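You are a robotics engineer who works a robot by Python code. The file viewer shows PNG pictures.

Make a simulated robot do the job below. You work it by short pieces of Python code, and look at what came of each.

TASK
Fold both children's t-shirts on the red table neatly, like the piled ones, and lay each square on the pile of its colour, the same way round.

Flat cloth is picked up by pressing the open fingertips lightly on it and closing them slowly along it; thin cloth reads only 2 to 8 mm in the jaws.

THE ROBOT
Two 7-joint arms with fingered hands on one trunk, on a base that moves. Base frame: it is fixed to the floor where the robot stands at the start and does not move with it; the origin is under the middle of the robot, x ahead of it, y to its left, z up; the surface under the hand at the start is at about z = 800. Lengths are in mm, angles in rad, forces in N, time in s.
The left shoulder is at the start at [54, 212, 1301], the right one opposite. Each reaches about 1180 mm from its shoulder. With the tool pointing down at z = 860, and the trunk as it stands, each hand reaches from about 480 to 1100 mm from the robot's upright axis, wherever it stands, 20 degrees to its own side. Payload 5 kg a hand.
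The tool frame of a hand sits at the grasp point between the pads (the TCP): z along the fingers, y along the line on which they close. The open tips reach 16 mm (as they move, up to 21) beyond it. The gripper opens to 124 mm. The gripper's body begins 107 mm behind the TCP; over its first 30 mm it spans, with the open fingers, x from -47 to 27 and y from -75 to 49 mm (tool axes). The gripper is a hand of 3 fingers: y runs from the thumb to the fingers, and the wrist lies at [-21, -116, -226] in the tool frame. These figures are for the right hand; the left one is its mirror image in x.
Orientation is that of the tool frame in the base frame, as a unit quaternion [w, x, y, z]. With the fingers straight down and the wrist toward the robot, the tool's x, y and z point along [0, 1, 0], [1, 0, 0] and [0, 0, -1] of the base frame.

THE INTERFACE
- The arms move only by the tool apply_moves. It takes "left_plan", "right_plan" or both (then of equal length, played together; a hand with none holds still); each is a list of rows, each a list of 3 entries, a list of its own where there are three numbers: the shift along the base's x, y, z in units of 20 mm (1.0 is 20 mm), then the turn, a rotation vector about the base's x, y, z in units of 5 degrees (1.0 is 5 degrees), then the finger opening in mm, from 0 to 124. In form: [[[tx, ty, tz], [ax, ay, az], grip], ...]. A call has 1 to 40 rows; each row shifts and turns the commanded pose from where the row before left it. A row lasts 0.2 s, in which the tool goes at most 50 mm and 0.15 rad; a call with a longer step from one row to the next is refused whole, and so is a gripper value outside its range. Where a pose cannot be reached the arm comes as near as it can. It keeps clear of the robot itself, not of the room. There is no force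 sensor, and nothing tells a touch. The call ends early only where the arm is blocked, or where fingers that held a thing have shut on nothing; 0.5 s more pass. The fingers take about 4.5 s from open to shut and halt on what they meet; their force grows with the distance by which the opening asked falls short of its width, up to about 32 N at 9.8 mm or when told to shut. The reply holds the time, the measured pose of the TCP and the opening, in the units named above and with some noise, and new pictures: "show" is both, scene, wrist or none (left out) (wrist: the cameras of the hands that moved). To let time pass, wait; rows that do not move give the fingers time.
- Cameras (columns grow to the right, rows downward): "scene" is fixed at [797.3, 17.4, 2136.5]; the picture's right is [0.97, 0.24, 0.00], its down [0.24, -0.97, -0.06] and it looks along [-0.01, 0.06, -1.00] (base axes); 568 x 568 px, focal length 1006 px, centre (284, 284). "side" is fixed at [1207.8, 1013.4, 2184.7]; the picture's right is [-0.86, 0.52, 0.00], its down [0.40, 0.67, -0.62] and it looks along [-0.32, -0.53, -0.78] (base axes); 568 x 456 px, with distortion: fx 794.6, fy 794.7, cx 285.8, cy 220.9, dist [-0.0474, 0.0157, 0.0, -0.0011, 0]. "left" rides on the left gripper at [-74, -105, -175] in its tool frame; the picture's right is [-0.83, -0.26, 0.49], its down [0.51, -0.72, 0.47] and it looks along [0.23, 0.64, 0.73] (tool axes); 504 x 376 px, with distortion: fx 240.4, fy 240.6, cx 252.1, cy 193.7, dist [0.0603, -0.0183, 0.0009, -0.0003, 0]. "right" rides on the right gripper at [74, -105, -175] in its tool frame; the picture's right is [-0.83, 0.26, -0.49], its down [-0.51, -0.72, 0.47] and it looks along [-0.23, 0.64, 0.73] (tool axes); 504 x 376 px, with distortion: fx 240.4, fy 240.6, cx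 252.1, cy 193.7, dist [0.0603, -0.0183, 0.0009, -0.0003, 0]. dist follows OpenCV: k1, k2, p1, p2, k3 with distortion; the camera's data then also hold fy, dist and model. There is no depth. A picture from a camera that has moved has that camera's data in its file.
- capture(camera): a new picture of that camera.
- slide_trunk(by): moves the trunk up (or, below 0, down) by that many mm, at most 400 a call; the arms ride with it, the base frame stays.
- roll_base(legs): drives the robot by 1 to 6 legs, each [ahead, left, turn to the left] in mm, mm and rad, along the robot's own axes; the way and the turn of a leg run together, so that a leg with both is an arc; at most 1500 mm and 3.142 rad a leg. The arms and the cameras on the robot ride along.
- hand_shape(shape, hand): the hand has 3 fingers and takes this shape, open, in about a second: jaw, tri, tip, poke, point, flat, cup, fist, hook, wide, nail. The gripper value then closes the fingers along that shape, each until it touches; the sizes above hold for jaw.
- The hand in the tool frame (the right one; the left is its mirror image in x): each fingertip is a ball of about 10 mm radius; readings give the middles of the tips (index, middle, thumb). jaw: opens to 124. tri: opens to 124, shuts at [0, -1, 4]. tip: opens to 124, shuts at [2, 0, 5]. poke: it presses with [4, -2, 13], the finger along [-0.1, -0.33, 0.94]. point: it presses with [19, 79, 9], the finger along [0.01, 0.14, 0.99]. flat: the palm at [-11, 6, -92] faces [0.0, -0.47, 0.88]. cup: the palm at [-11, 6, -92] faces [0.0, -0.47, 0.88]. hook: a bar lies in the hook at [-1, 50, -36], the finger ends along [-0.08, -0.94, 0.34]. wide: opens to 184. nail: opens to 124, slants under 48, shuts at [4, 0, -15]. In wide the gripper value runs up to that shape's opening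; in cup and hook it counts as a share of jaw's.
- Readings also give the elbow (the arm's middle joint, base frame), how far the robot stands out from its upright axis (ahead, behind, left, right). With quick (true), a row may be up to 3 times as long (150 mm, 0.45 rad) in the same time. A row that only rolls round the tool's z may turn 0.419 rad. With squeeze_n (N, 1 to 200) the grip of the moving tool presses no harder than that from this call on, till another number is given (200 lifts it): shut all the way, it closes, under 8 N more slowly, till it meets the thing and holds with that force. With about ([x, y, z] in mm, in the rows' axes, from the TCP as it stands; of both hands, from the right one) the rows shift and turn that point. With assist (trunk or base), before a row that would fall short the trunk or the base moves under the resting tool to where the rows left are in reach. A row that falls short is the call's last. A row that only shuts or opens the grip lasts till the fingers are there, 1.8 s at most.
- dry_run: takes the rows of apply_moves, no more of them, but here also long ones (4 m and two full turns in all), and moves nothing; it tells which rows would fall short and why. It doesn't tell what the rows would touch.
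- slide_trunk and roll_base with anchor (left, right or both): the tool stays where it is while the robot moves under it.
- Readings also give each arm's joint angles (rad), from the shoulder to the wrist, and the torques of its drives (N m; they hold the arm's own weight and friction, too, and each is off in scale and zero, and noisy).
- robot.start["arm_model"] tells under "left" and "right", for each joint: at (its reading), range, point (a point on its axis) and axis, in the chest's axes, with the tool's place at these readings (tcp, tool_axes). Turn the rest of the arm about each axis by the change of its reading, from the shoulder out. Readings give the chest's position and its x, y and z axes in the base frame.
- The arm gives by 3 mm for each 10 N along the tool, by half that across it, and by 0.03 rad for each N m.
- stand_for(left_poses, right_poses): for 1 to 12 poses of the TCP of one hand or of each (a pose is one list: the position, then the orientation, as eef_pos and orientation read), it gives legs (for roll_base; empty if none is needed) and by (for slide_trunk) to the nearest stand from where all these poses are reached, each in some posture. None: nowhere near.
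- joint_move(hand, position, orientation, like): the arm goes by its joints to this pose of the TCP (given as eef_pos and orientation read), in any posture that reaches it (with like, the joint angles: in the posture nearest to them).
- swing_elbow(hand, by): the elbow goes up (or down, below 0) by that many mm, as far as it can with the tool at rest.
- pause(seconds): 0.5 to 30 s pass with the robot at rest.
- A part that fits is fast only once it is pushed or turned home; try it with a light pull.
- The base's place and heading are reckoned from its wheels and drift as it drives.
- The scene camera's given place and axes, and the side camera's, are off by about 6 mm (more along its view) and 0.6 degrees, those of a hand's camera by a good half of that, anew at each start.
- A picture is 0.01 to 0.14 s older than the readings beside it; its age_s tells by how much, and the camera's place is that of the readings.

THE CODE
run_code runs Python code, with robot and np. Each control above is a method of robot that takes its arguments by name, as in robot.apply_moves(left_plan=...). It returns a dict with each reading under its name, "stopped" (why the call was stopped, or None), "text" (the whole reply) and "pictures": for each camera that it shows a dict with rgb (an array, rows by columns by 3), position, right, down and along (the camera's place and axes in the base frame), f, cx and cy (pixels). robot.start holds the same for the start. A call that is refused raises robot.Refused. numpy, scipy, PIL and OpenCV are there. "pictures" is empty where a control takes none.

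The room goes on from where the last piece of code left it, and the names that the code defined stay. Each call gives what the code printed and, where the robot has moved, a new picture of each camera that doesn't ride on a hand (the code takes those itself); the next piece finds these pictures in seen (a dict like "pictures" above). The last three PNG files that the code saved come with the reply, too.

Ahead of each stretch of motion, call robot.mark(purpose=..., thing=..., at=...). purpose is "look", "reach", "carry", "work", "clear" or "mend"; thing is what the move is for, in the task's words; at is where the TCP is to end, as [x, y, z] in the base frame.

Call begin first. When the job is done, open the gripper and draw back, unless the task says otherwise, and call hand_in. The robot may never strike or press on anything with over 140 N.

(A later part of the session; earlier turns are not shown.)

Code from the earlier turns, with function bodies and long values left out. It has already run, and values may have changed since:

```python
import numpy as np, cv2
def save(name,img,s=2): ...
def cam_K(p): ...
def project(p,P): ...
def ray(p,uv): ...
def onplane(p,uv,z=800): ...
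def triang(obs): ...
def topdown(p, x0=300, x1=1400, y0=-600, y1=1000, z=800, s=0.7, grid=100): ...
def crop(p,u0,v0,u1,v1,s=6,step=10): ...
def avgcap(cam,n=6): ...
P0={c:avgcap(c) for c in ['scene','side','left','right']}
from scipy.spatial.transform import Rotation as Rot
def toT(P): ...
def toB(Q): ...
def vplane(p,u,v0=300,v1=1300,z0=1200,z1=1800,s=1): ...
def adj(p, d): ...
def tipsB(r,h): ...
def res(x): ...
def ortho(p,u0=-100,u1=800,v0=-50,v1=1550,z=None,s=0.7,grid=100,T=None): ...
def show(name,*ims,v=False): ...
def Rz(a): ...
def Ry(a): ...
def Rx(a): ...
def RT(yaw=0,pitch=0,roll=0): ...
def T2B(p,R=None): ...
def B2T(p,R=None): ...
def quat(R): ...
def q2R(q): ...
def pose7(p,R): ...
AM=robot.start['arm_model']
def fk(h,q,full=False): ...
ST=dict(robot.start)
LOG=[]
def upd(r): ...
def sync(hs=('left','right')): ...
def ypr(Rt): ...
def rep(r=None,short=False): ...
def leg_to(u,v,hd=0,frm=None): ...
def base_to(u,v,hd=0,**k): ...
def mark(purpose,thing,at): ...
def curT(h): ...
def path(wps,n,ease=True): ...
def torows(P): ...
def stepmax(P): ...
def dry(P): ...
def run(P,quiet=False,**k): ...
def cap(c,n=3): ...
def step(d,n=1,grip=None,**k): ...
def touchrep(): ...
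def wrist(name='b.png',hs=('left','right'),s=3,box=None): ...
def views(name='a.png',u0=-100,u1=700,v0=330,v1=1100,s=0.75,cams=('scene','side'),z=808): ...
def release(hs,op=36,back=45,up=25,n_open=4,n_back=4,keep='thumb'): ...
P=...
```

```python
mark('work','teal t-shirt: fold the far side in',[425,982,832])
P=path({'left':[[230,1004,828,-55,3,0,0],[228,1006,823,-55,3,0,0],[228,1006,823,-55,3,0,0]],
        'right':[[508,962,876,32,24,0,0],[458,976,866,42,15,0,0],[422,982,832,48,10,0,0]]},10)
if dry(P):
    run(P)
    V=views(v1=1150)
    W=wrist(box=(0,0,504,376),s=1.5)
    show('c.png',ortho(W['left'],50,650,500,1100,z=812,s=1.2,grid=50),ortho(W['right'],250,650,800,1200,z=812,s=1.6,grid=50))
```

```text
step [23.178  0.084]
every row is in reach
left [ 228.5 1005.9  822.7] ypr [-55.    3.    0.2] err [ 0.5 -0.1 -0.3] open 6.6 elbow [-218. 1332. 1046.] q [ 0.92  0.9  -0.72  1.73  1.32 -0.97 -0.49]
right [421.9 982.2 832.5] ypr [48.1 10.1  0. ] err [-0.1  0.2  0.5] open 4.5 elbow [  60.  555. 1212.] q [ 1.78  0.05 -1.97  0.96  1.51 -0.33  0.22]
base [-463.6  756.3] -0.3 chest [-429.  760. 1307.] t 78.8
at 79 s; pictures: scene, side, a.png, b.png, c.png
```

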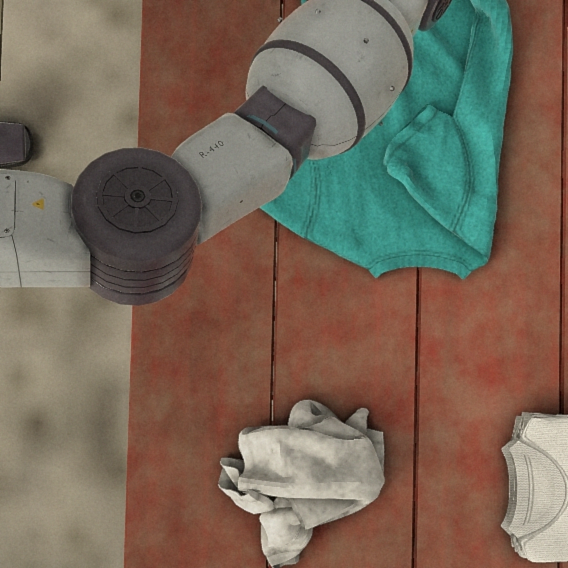

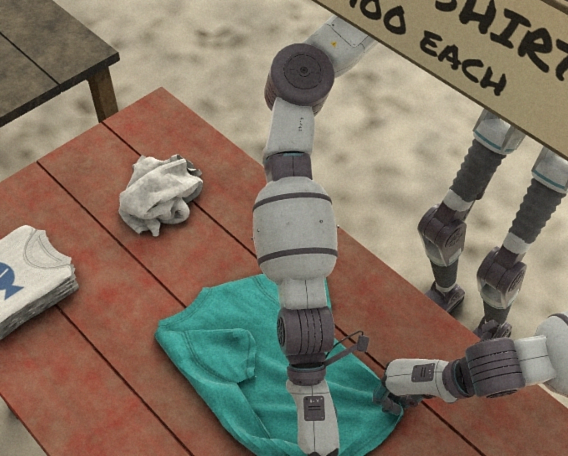

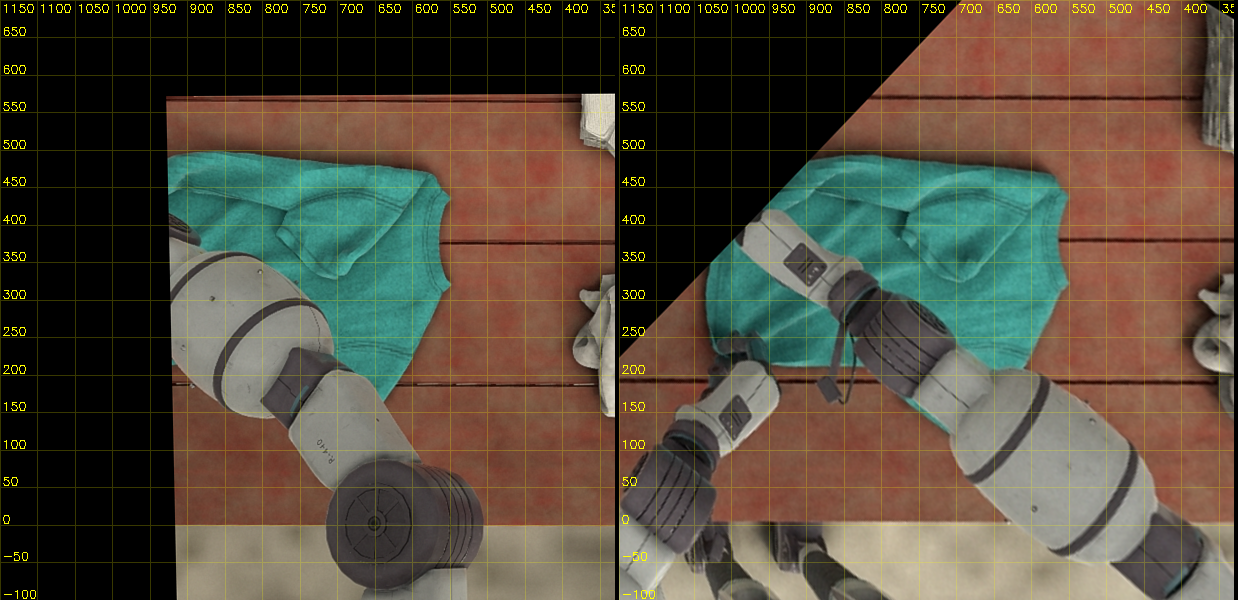

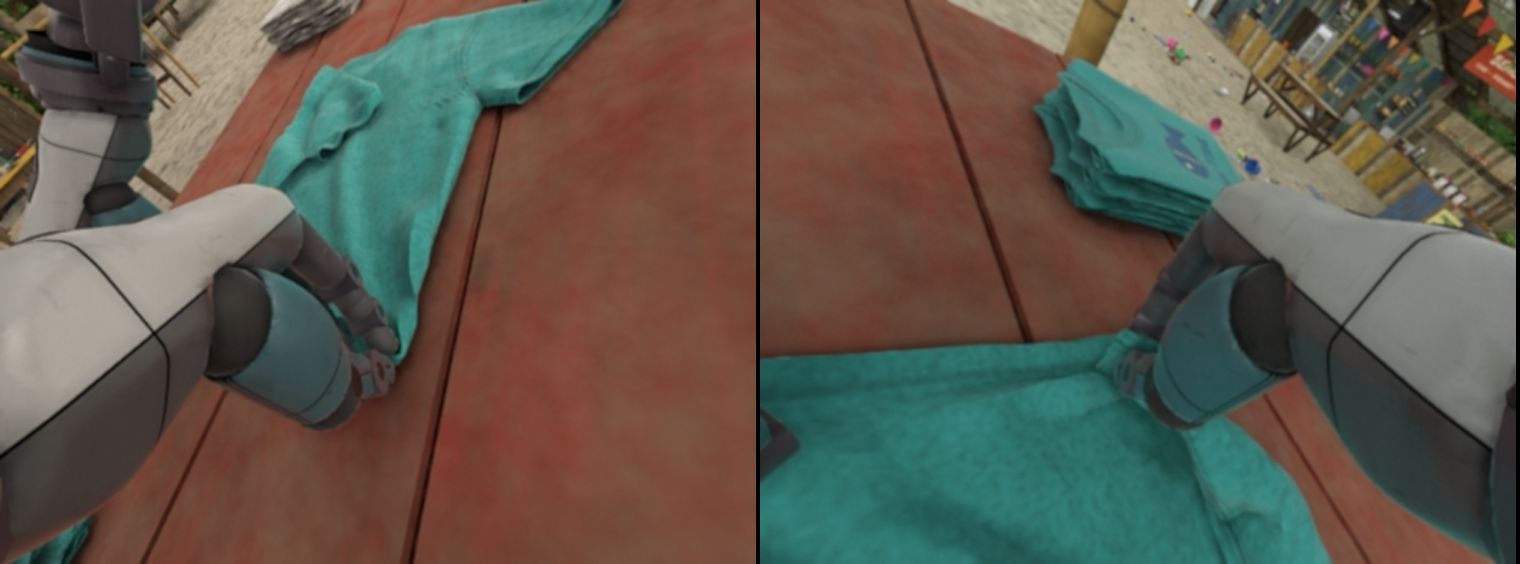

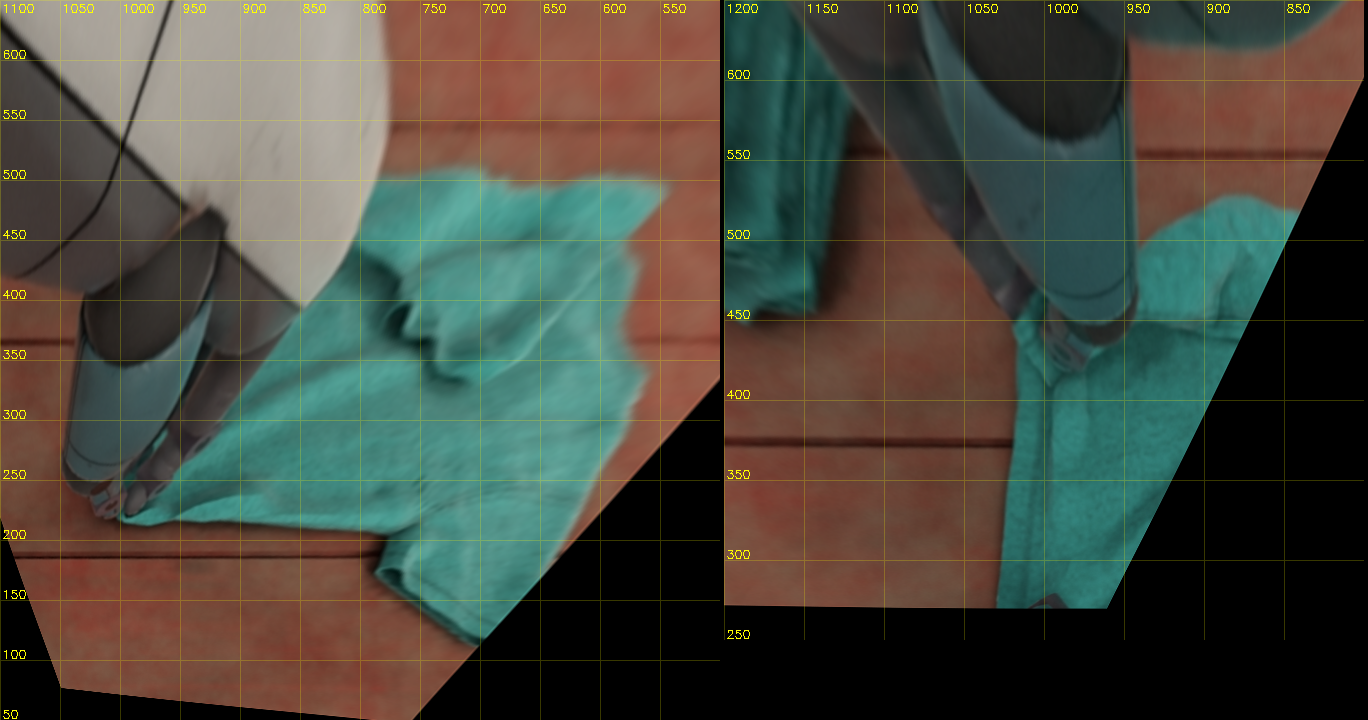

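```python
mark('clear','teal t-shirt',[400,950,900])
run(release(['right'],op=40,back=40,up=20),quiet=True)
r=robot.swing_elbow(hand='right',by=-110);upd(r);rep(r)
V=views(v1=1150)
W=wrist(box=(0,0,504,376),s=1.5)
show('c.png',ortho(W['right'],250,650,800,1200,z=812,s=1.6,grid=50))
```

```text
STOPPED stopped in row 8 (right hand): the arm was blocked; the commanded pose is now the measured one
left [ 229.1 1006.   824. ] ypr [-55.    3.    0.2] err [1.1 0.  1. ] open 6.6 elbow [-218. 1331. 1047.] q [ 0.92  0.9  -0.73  1.72  1.32 -0.97 -0.49]
right [433.6 994.2 865.5] ypr [48.1 10.2  0. ] err [0.2 0.5 0.1] open 36.5 elbow [  31.  558. 1117.] q [ 1.52  0.05 -1.33  0.93  1.1  -0.67  0.01]
base [-463.7  756.2] -0.3 chest [-429.  760. 1308.] t 82.4
at 82 s; pictures: scene, side, a.png, b.png, c.png
```

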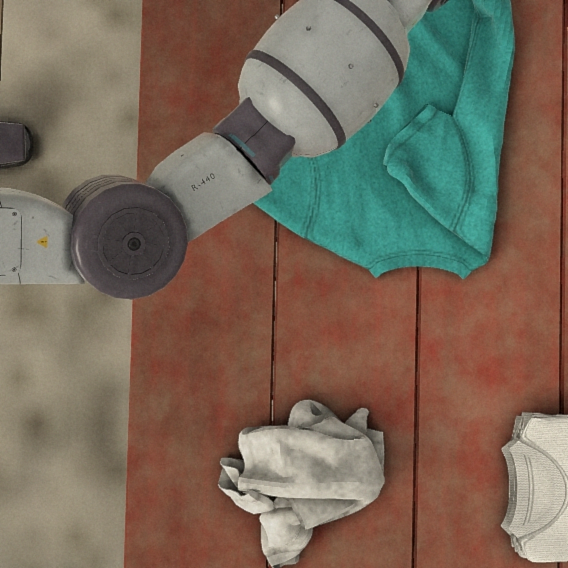

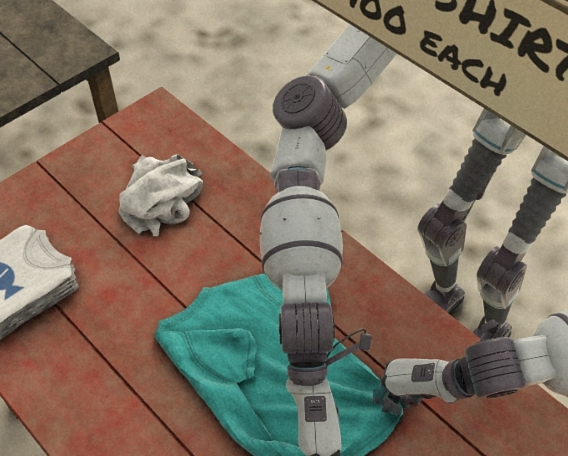

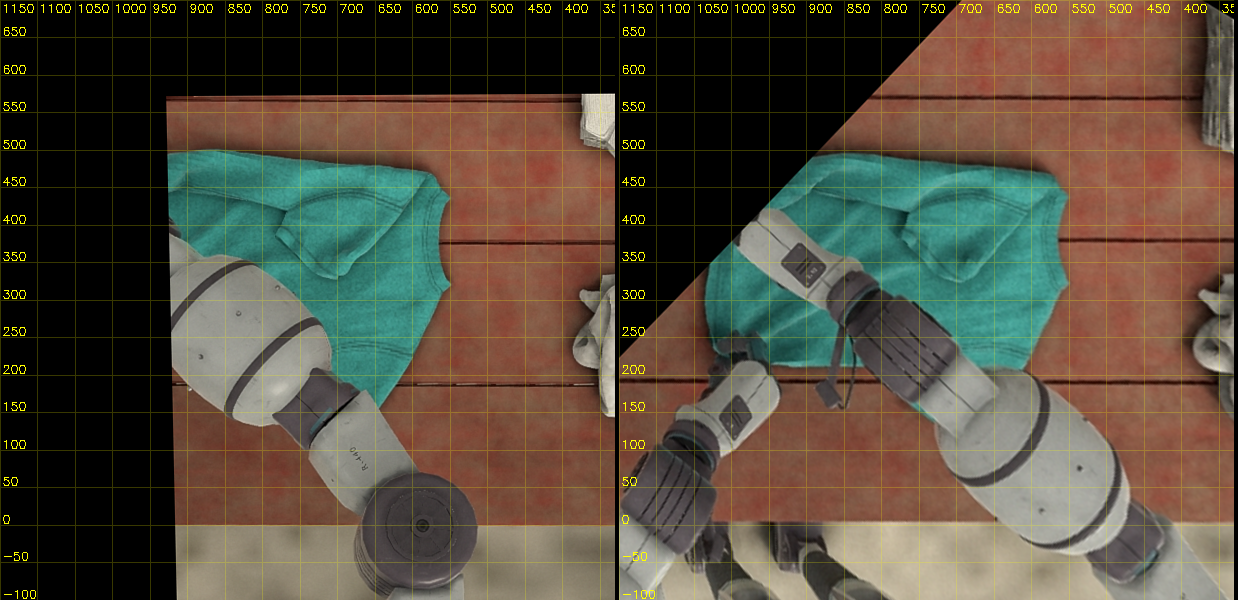

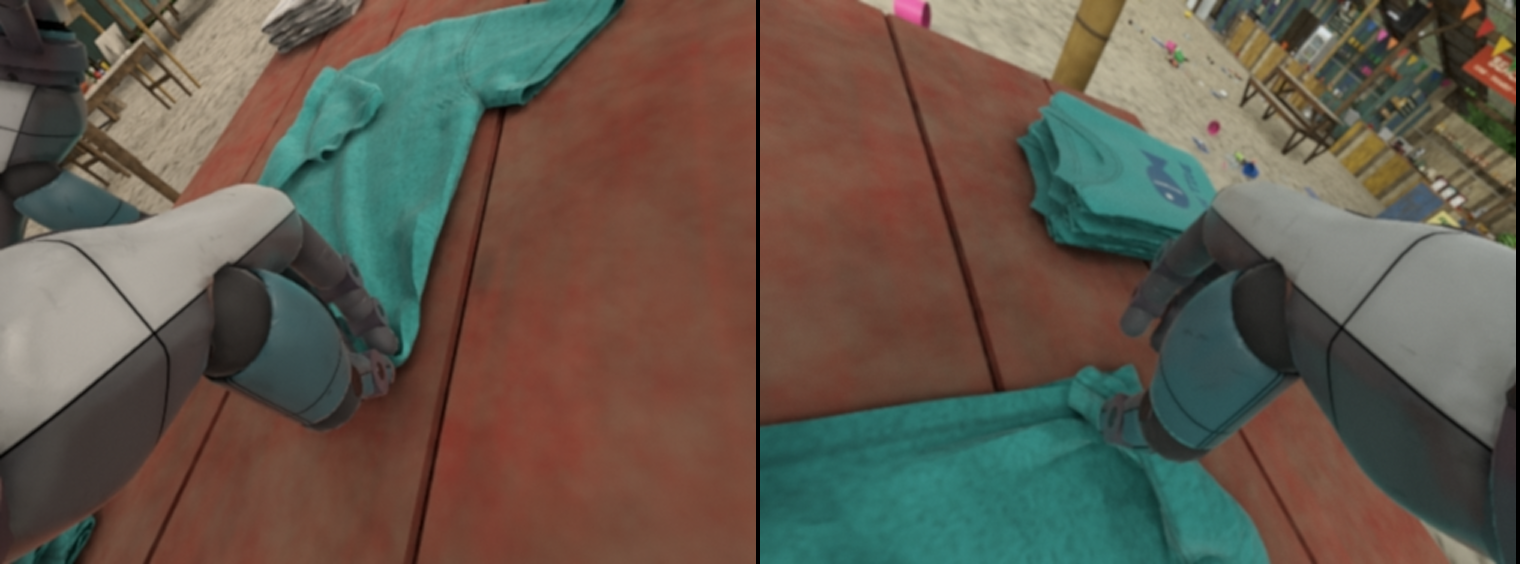

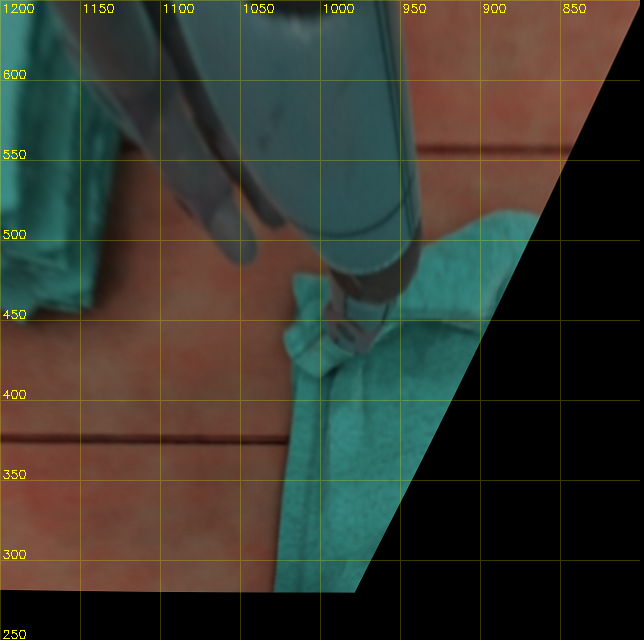

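```python
for l in LOG[-3:]: print(l['right_joint torques'],np.round(B2T(l['right_elbow'])),np.round(B2T(l['right_eef_pos'])))
S_=cap('side'); print('sign diff',np.abs(S_['rgb'][0:100,470:568].astype(float)-P0['side']['rgb'][0:100,470:568]).mean())
def ik_path(h,A,chest=None):
    "rough minimum-motion IK along table poses; returns elbows, wrists (table frame) and joints"
    Cp=np.array(ST['chest position']);Ca=np.array(ST['chest axes']).T
    q=np.array(ST[h+'_joint angles']);out=[]
    lo,hi=np.array(AM[h]['range']).T
    for w in A:
        pb,Rb=T2B(w[:3],RT(*w[3:6]));pc=Ca.T@(pb-Cp);Rc=Ca.T@Rb
        for it in range(12):
            p,R,pts,ax=fk(h,q,True)
            e=np.concatenate([(pc-p)/300,Rot.from_matrix(Rc@R.T).as_rotvec()])
            J=np.vstack([np.cross(ax,p-pts).T/300,ax.T])
            q=np.clip(q+J.T@np.linalg.solve(J@J.T+1e-3*np.eye(6),e),lo,hi)
        p,R,pts,ax=fk(h,q,True);X=B2T(Cp+pts@Ca.T)
        out.append((X[1],X[3],X[5],q.copy(),np.linalg.norm(pc-p)))
    return out
def signz(s,e,w,tcp):
    z=-1
    for a,b,rad in ((s,e,60),(e,w,80),(w,tcp,55)):
        for f in np.linspace(0,1,25):
            x=a+(b-a)*f; d=max(0,abs(x[0]+45)-15)
            if d<rad and 380<x[1]<1150: z=max(z,x[2]+np.sqrt(rad*rad-d*d))
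    return z
def guard(P):
    ok=True
    for h,A in P.items():
        o=ik_path(h,A); zs=[signz(s,e,w,a[:3]) for (s,e,w,q,er),a in zip(o,A)]
        print(' guard',h,'top under sign %.0f'%max(zs),'elbow end',np.round(o[-1][1]),'min elbow z %.0f'%min(x[1][2] for x in o),'ik err %.0f'%max(x[4] for x in o))
        ok&=max(zs)<1275
    return ok
mark('reach','teal t-shirt: near sleeve',[115,690,818])
P=path({'right':[[380,900,905,30,8,0,44],[300,820,915,10,0,0,44]]},9)
if guard(P) and dry(P):
    run(P)
    V=views(v1=1150)
    W=wrist(hs=('right',),box=(0,0,300,250),s=4)
    show('c.png',ortho(W['right'],150,650,700,1200,z=812,s=1.6,grid=50))
```

```text
[54.46, -0.72, 16.88, -2.75, -0.17, 1.13, 0.11] [  60.  555. 1212.] [422. 982. 832.]
[55.3, 0.0, 16.99, -2.47, -0.14, 1.22, 0.1] [  61.  565. 1226.] [433. 994. 865.]
[53.16, -4.18, 16.06, 11.52, -0.01, 1.21, 0.17] [  31.  558. 1117.] [434. 994. 866.]
sign diff 1.7366666666666666
 guard right top under sign 1220 elbow end [  -6.  383. 1105.] min elbow z 1105 ik err 0
step [34.85   0.111]
every row is in reach
left [ 228.8 1006.1  823.4] ypr [-55.    3.    0.2] err [0.8 0.1 0.4] open 6.6 elbow [-218. 1331. 1047.] q [ 0.92  0.9  -0.73  1.72  1.32 -0.97 -0.49]
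right [300.  819.6 915.2] ypr [ 9.7  0.2 -0.1] err [ 0.  -0.4  0.2] open 44.2 elbow [ -10.  386. 1096.] q [ 1.44  0.41 -1.27  1.7   0.58 -1.36  1.03]
base [-463.6  756.3] -0.3 chest [-429.  760. 1308.] t 84.6
at 85 s; pictures: scene, side, a.png, b.png, c.png
```

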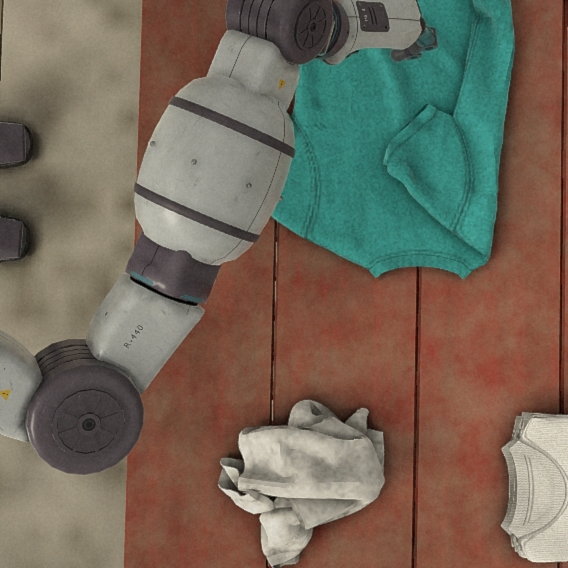

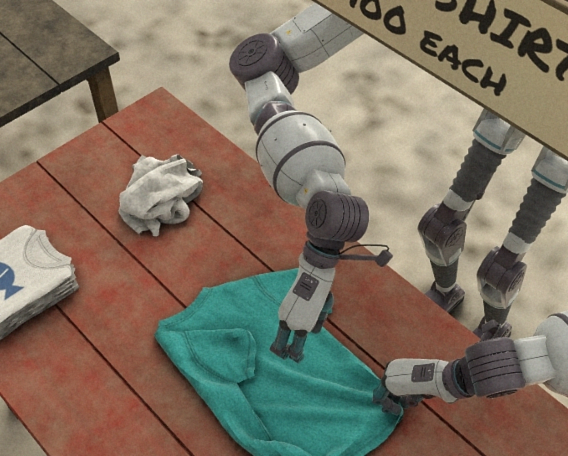

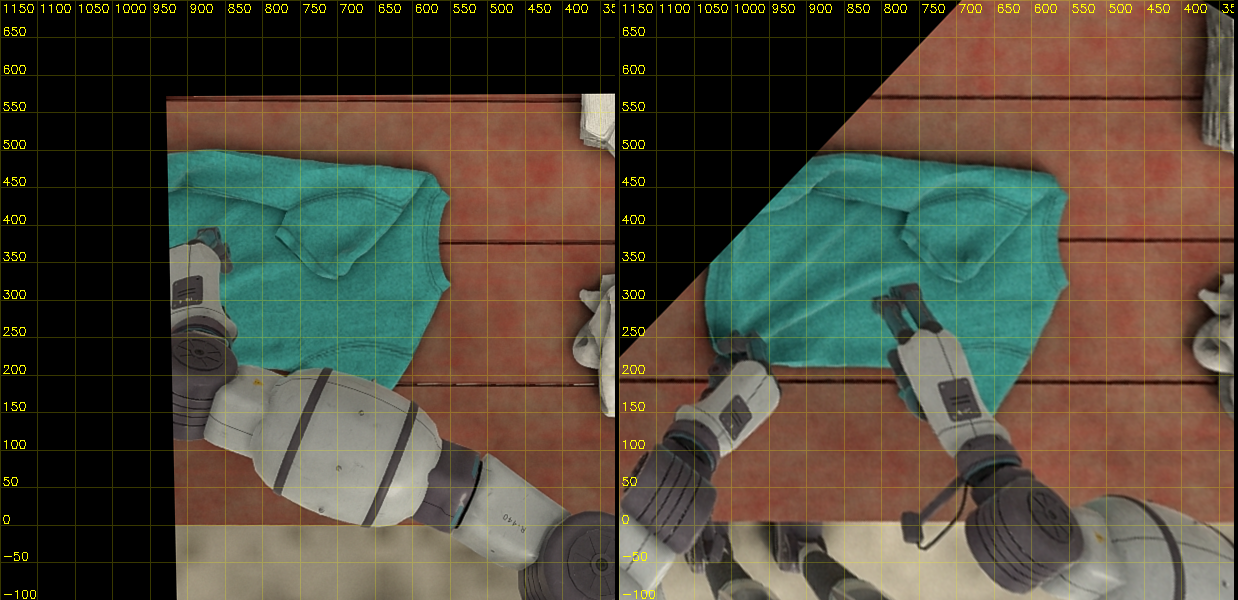

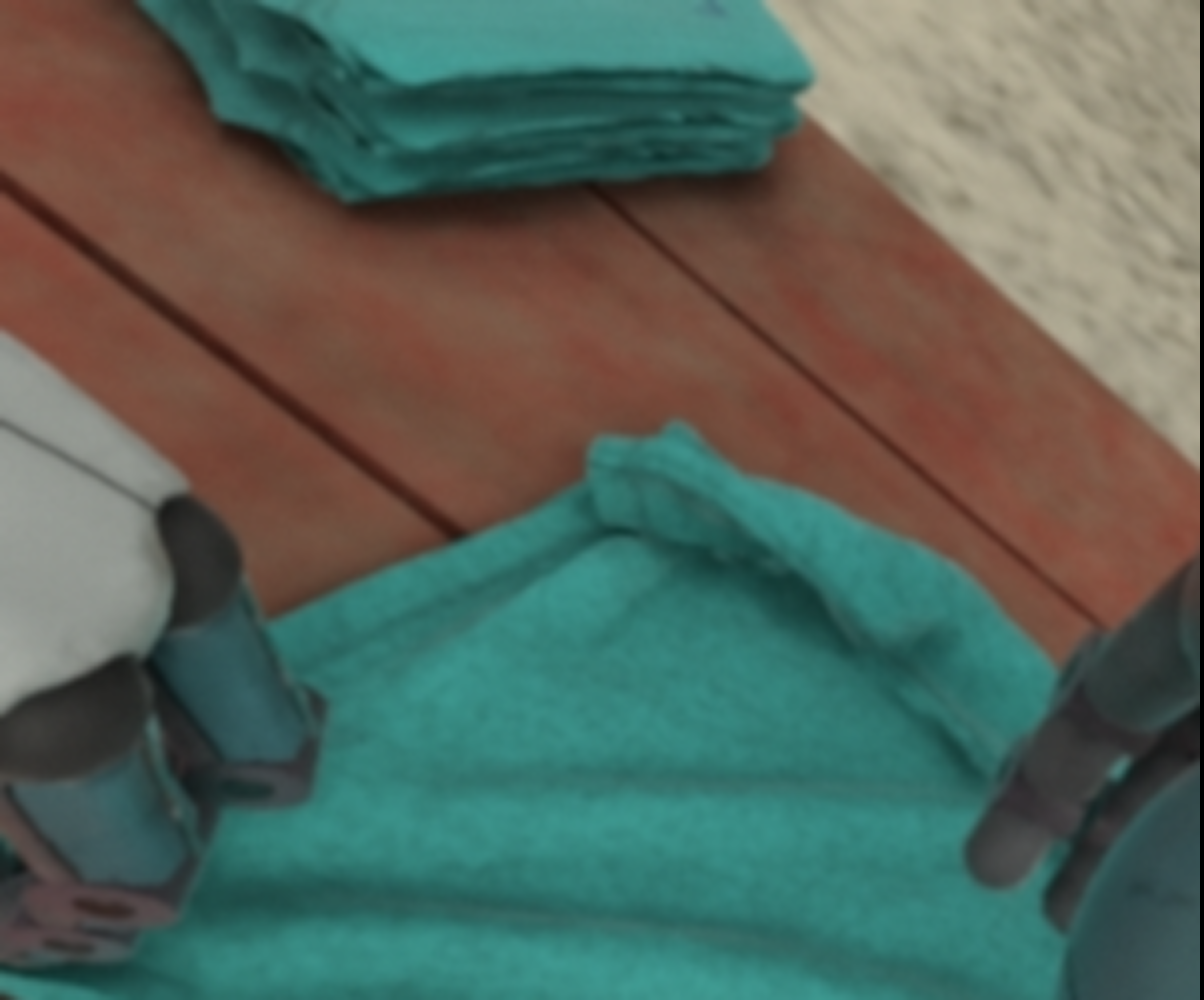

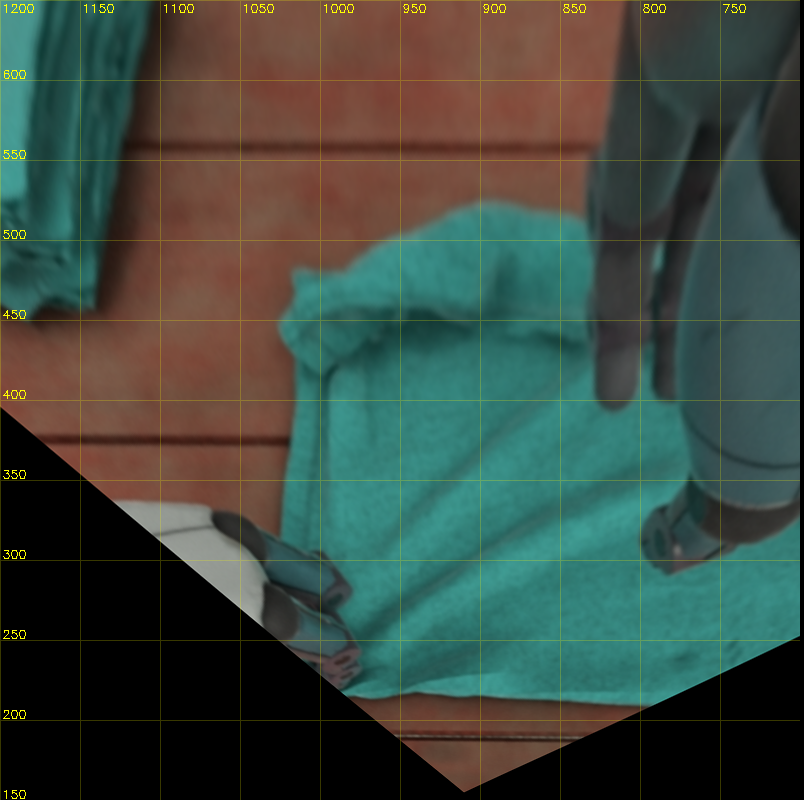

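```python
P=path({'right':[[190,730,890,4,0,0,44],[106,686,850,0,2,0,44]]},9)
if guard(P) and dry(P):
    run(P)
    W=wrist(hs=('right',),box=(0,100,354,376),s=3)
    show('c.png',ortho(W['right'],0,350,550,900,z=808,s=2,grid=50))
```

```text
guard right top under sign 1186 elbow end [-138.  238. 1058.] min elbow z 1058 ik err 0
step [3.6615e+01 2.8000e-02]
every row is in reach
left [ 229.  1006.   823.3] ypr [-55.   3.   0.] err [ 1.  -0.   0.3] open 6.6 elbow [-218. 1331. 1047.] q [ 0.92  0.9  -0.73  1.72  1.32 -0.97 -0.49]
right [106.3 686.4 850.2] ypr [-0.1  2.1 -0.1] err [0.3 0.4 0.2] open 44.2 elbow [-138.  239. 1056.] q [ 1.19  0.77 -1.32  2.23  0.31 -1.51  1.36]
base [-463.6  756.3] -0.3 chest [-429.  760. 1308.] t 86.9
at 87 s; pictures: scene, side, b.png, c.png
```

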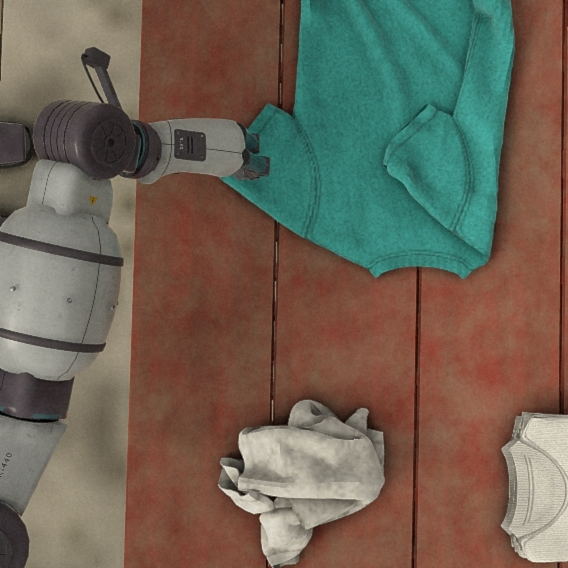

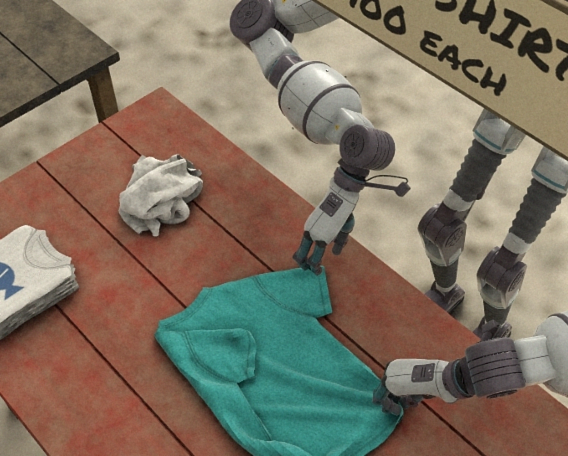

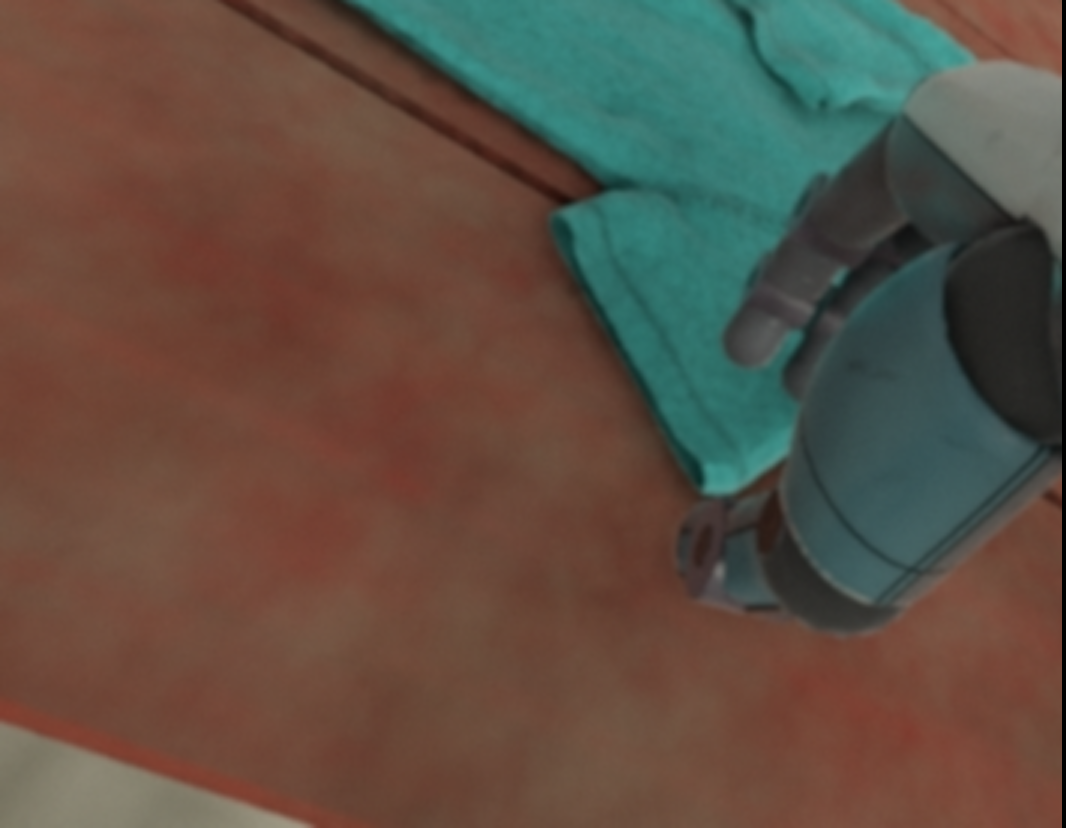

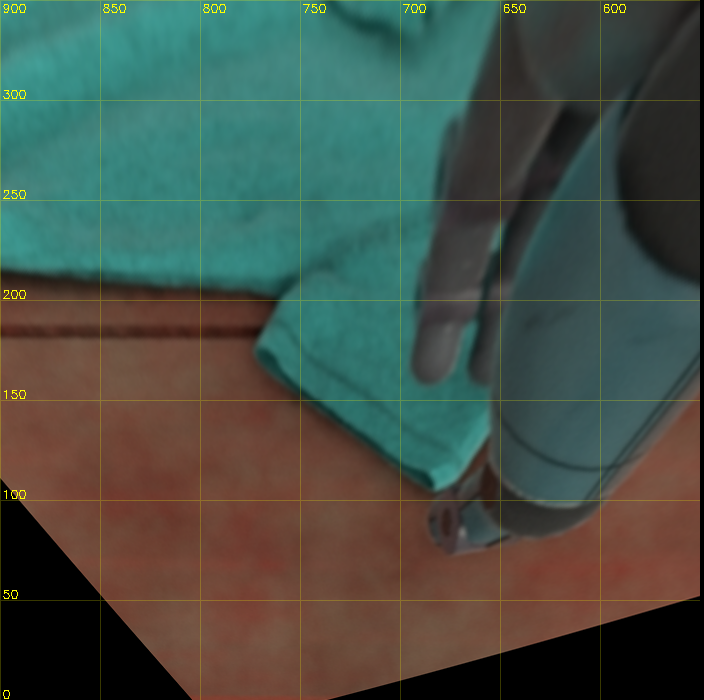

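```python
P=path({'right':[[112,677,830,0,2,0,44],[114,675,816.5,0,2,0,44]]},4); run(P,quiet=True);touchrep()
step({'right':(10,0,0)},n=8,grip=0);touchrep()
mark('work','teal t-shirt: fold the near side in',[430,665,848])
P=path({'right':[[150,673,880,0,0,0,0],[205,670,935,0,-5,0,0],[281,667,952,0,-10,0,0]],
        'left':[[238,1006,850,-55,2,0,0],[262,1005,872,-55,0,-5,0],[293,1004,880,-55,0,-10,0]]},10)
if guard(P) and dry(P):
    run(P)
    V=views(v1=1150)
    W=wrist(box=(0,0,504,376),s=1.5)
```

```text
l cmd z 823.0 err [0.3 0.  0.6] op 6.6 tips [[-8.7, 13.2, 3.9], [16.2, 8.8, 1.2], [-0.7, -2.9, -0.6]] tq [23.6 23.6 20.5  8.4  0.9  1.4  0.2]
r cmd z 816.5 err [0.  0.4 2.6] op 44.6 tips [[9.4, 32.4, 5.5], [-15.1, 31.2, 4.4], [0.2, -32.5, 3.7]] tq [27.3 13.2 12.5 11.5 -1.  -0.1  0. ]
l cmd z 823.0 err [0.7 0.1 0.6] op 6.6 tips [[-8.7, 13.2, 3.9], [16.2, 8.8, 1.2], [-0.7, -2.9, -0.6]] tq [23.9 23.8 19.6  8.6  0.9  1.5  0. ]
r cmd z 816.5 err [-0.2  0.5  1.5] op 6.1 tips [[8.5, 14.6, 3.9], [-14.8, 3.0, -0.1], [1.1, -3.4, -1.4]] tq [29.2 12.1 14.6 13.2 -0.9  0.4  0.1]
 guard right top under sign 1215 elbow end [ -47.  288. 1132.] min elbow z 1056 ik err 0
 guard left top under sign -1 elbow end [-138. 1286. 1062.] min elbow z 1048 ik err 0
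step [31.732  0.044]
every row is in reach
left [ 294.  1004.   880.7] ypr [-55.1   0.2  -9.6] err [1.  0.  0.7] open 6.6 elbow [-139. 1286. 1061.] q [ 1.13  0.77 -0.73  1.46  1.47 -1.22 -0.54]
right [280.6 667.9 951.9] ypr [ -0.2 -10.1  -0.1] err [-0.4  0.9 -0.1] open 0.0 elbow [ -47.  288. 1130.] q [ 1.46  0.64 -1.17  1.78  0.82 -1.5   1.02]
base [-463.8  756.3] -0.3 chest [-430.  760. 1309.] t 93.1
at 94 s; pictures: scene, side, a.png, b.png
```

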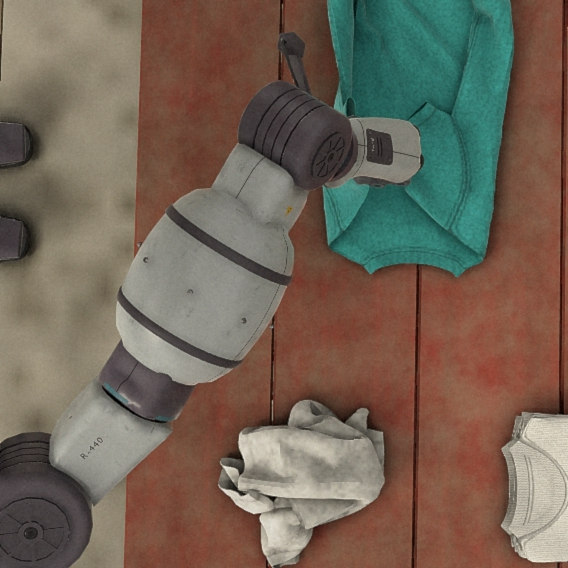

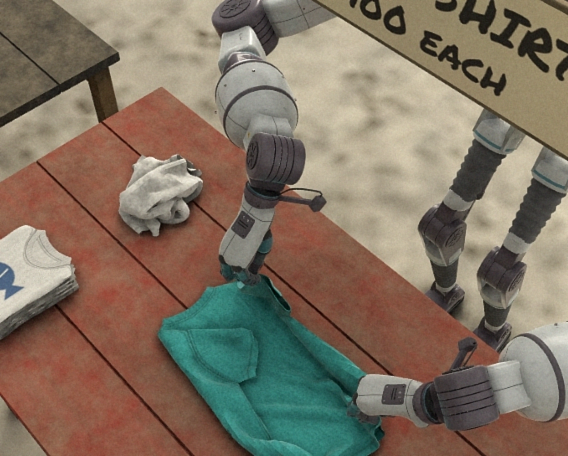

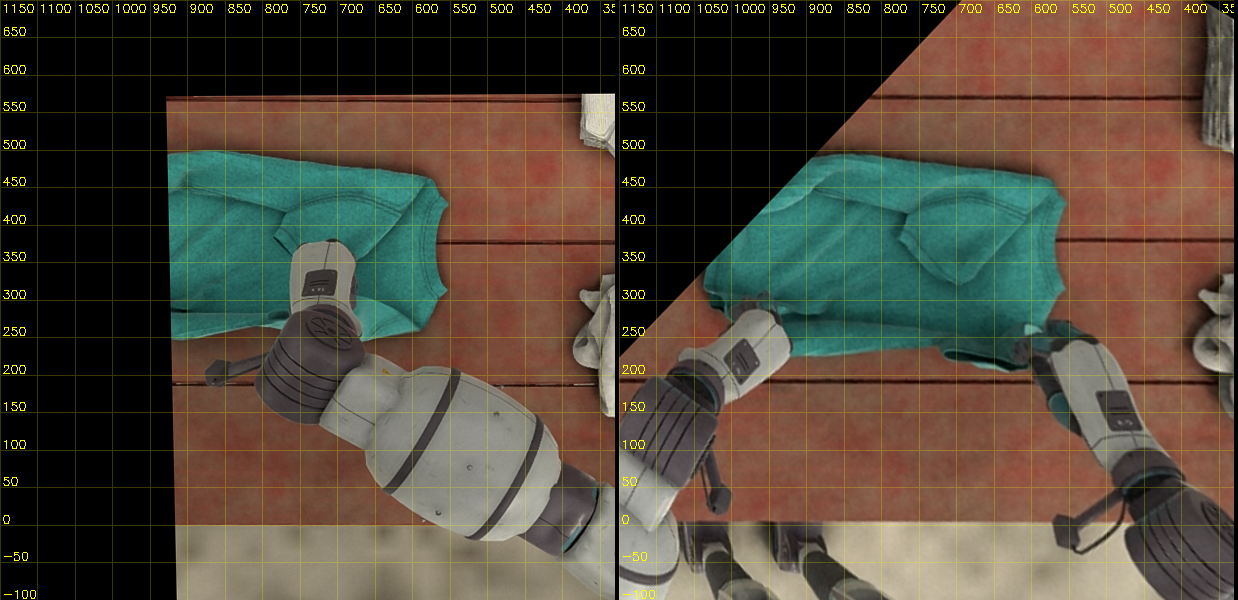

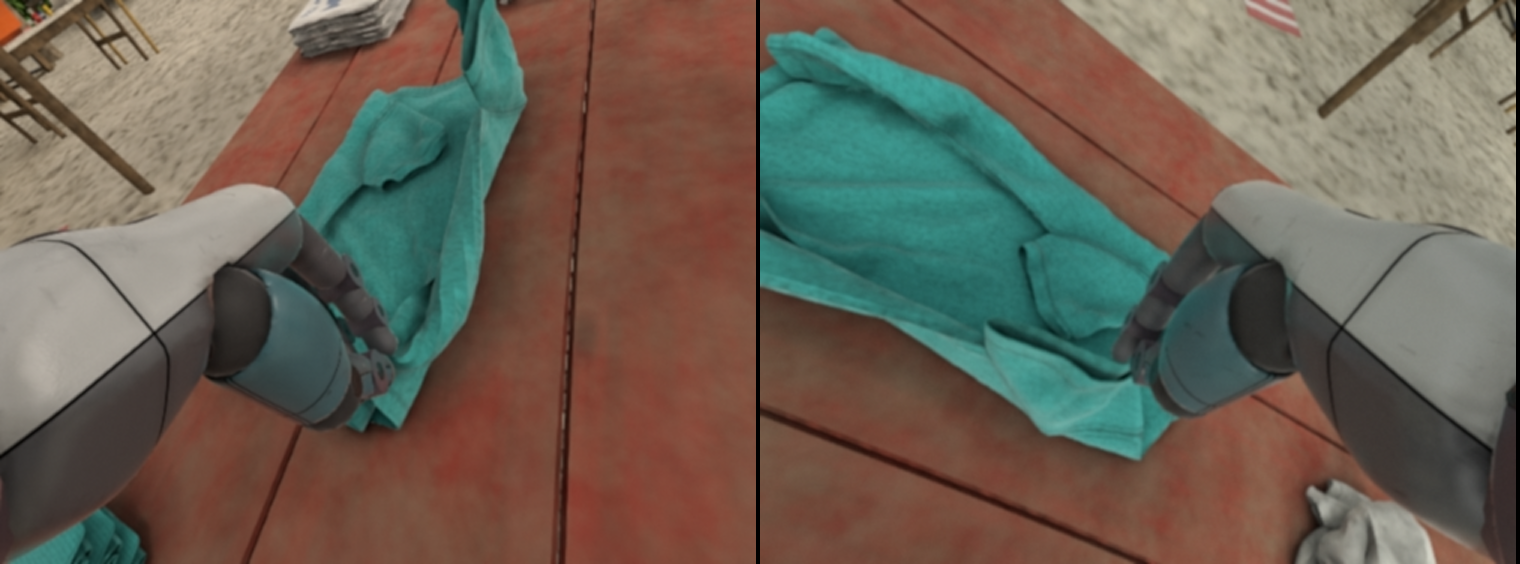

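```python
P=path({'right':[[340,665,940,0,-14,0,0],[398,663,895,0,-18,0,0],[422,663,850,0,-20,0,0]],
        'left':[[325,1004,876,-55,0,-14,0],[360,1004,858,-55,0,-18,0],[378,1004,834,-55,0,-20,0]]},9)
if guard(P) and dry(P):
    run(P)
    V=views(v1=1150)
    W=wrist(box=(0,0,504,376),s=1.5)
```

```text
guard right top under sign 1223 elbow end [  12.  412. 1124.] min elbow z 1124 ik err 0
 guard left top under sign -1 elbow end [ -49. 1189. 1072.] min elbow z 1061 ik err 0
step [28.523  0.031]
every row is in reach
left [ 378.6 1003.8  834.8] ypr [-55.2   0.1 -19.7] err [ 0.6 -0.2  0.8] open 6.6 elbow [ -49. 1188. 1070.] q [ 1.3   0.52 -0.73  0.88  1.56 -1.35 -0.8 ]
right [421.  663.6 850.2] ypr [ -0.1 -19.7  -0.1] err [-1.   0.6  0.2] open 0.0 elbow [  11.  412. 1120.] q [ 1.5   0.35 -1.18  1.06  0.92 -1.32  0.65]
base [-463.8  756.3] -0.3 chest [-430.  760. 1309.] t 96.3
at 96 s; pictures: scene, side, a.png, b.png
```

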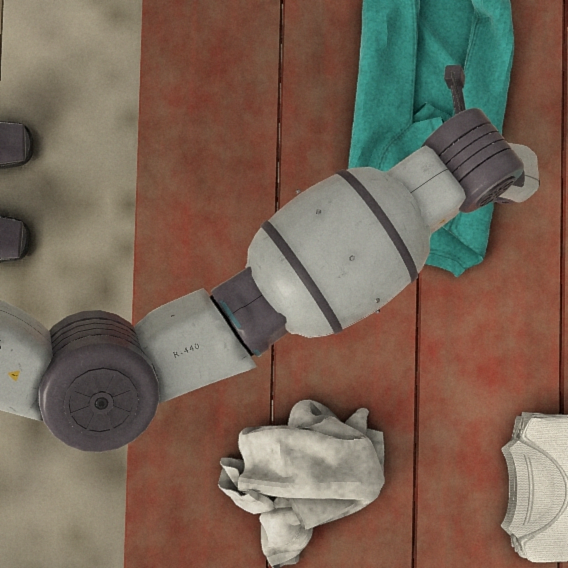

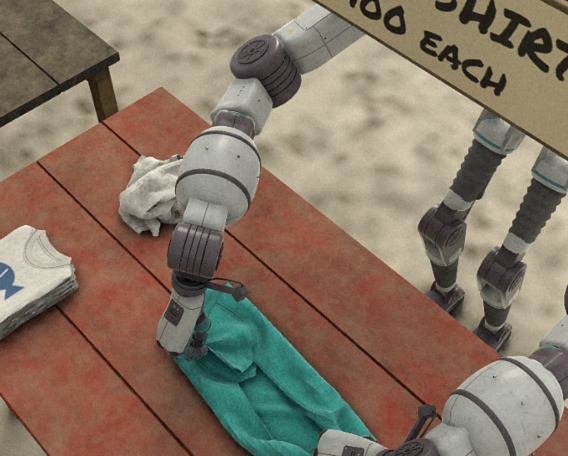

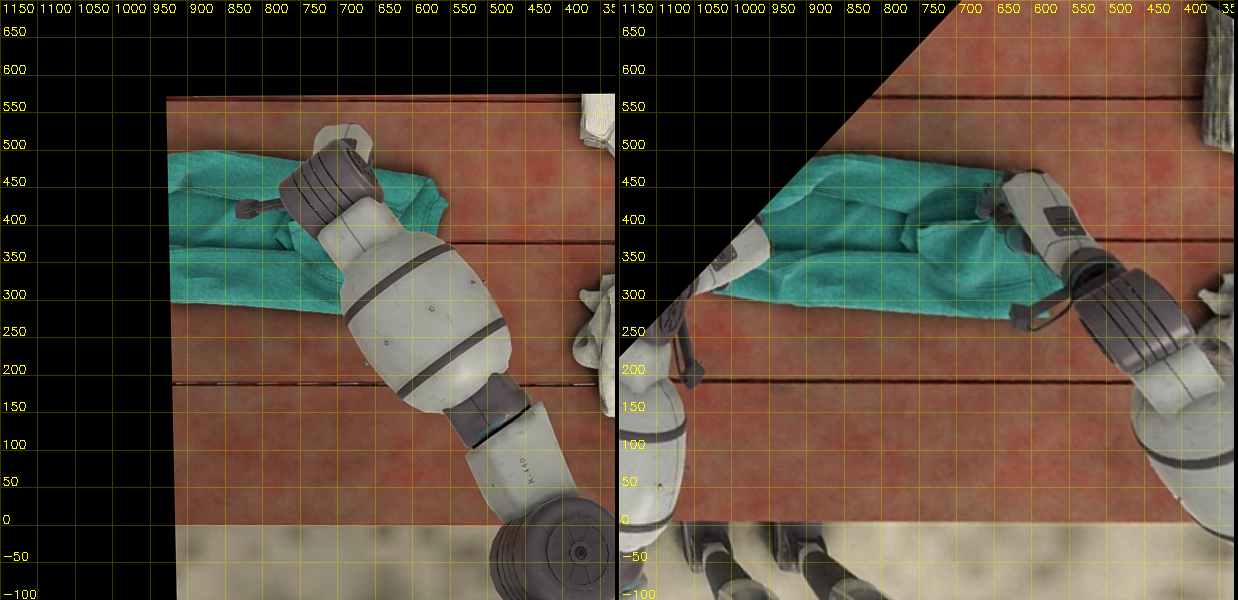

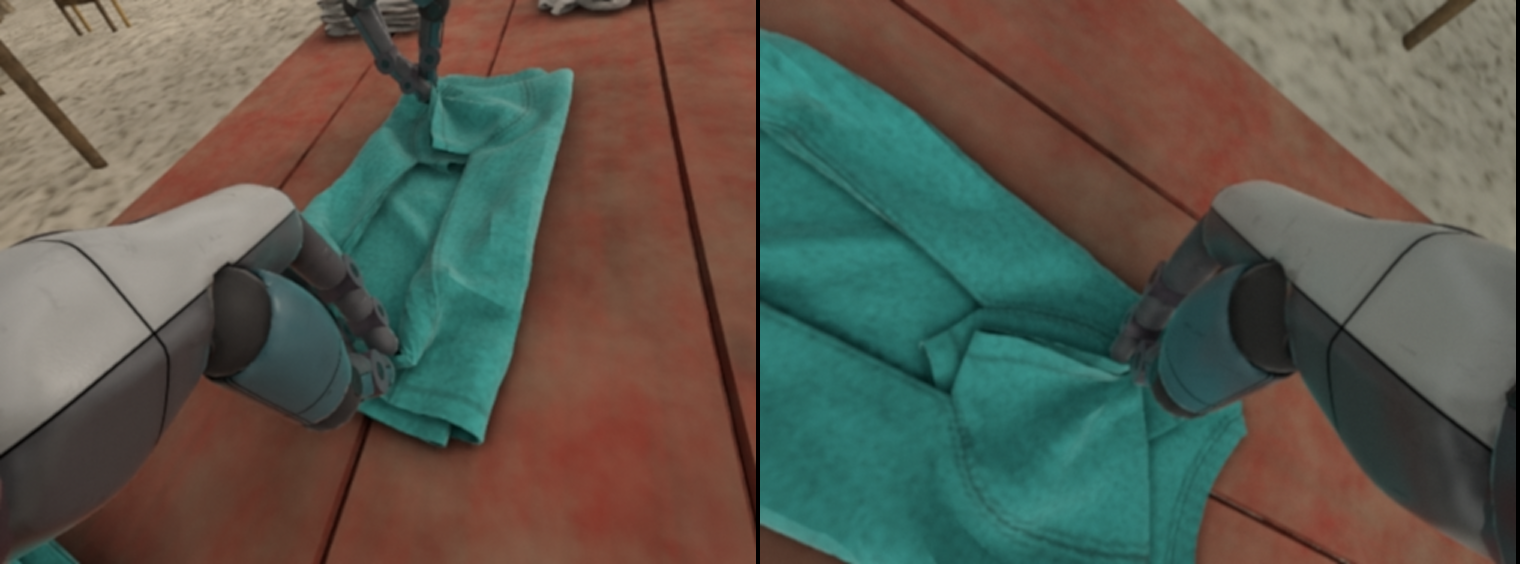

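```python
mark('clear','teal t-shirt',[380,660,900])
P=release(['left','right'],op=36,back=30,up=15,keep={'left':None,'right':'fingers'})
Q={h:a[-1] for h,a in P.items()}
P['right']=np.vstack([P['right'],[Q['right']+(np.array([375,665,905,-10,0,0,100])-Q['right'])*f for f in (.2,.45,.7,.9,1)]])
P['left']=np.vstack([P['left'],[Q['left']+(np.array([385,965,895,-55,0,0,100])-Q['left'])*f for f in (.2,.45,.7,.9,1)]])
if guard(P) and dry(P):
    run(P)
    V=views(v1=1150)
    W=wrist(box=(0,0,504,376),s=1.5)
    show('c.png',ortho(W['left'],200,600,480,1100,z=815,s=1.1,grid=50),ortho(W['right'],200,600,480,1100,z=815,s=1.1,grid=50))
```

```text
guard left top under sign 1144 elbow end [ -76. 1229. 1074.] min elbow z 1070 ik err 0
 guard right top under sign 1231 elbow end [ -32.  329. 1109.] min elbow z 1109 ik err 0
step [12.077  0.098]
every row is in reach
left [385.4 964.5 895.6] ypr [-55.1   0.    0.4] err [ 0.4 -0.5  0.6] open 73.4 elbow [ -75. 1232. 1076.] q [ 1.28  0.63 -0.82  1.31  1.31 -1.16 -0.57]
right [374.9 665.6 905.3] ypr [-10.2   0.4   0.2] err [-0.1  0.6  0.3] open 79.4 elbow [ -31.  328. 1110.] q [ 1.44  0.55 -1.22  1.58  0.56 -1.36  1.16]
base [-463.7  756.4] -0.3 chest [-429.  760. 1309.] t 99.3
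at 100 s; pictures: scene, side, a.png, b.png, c.png
```

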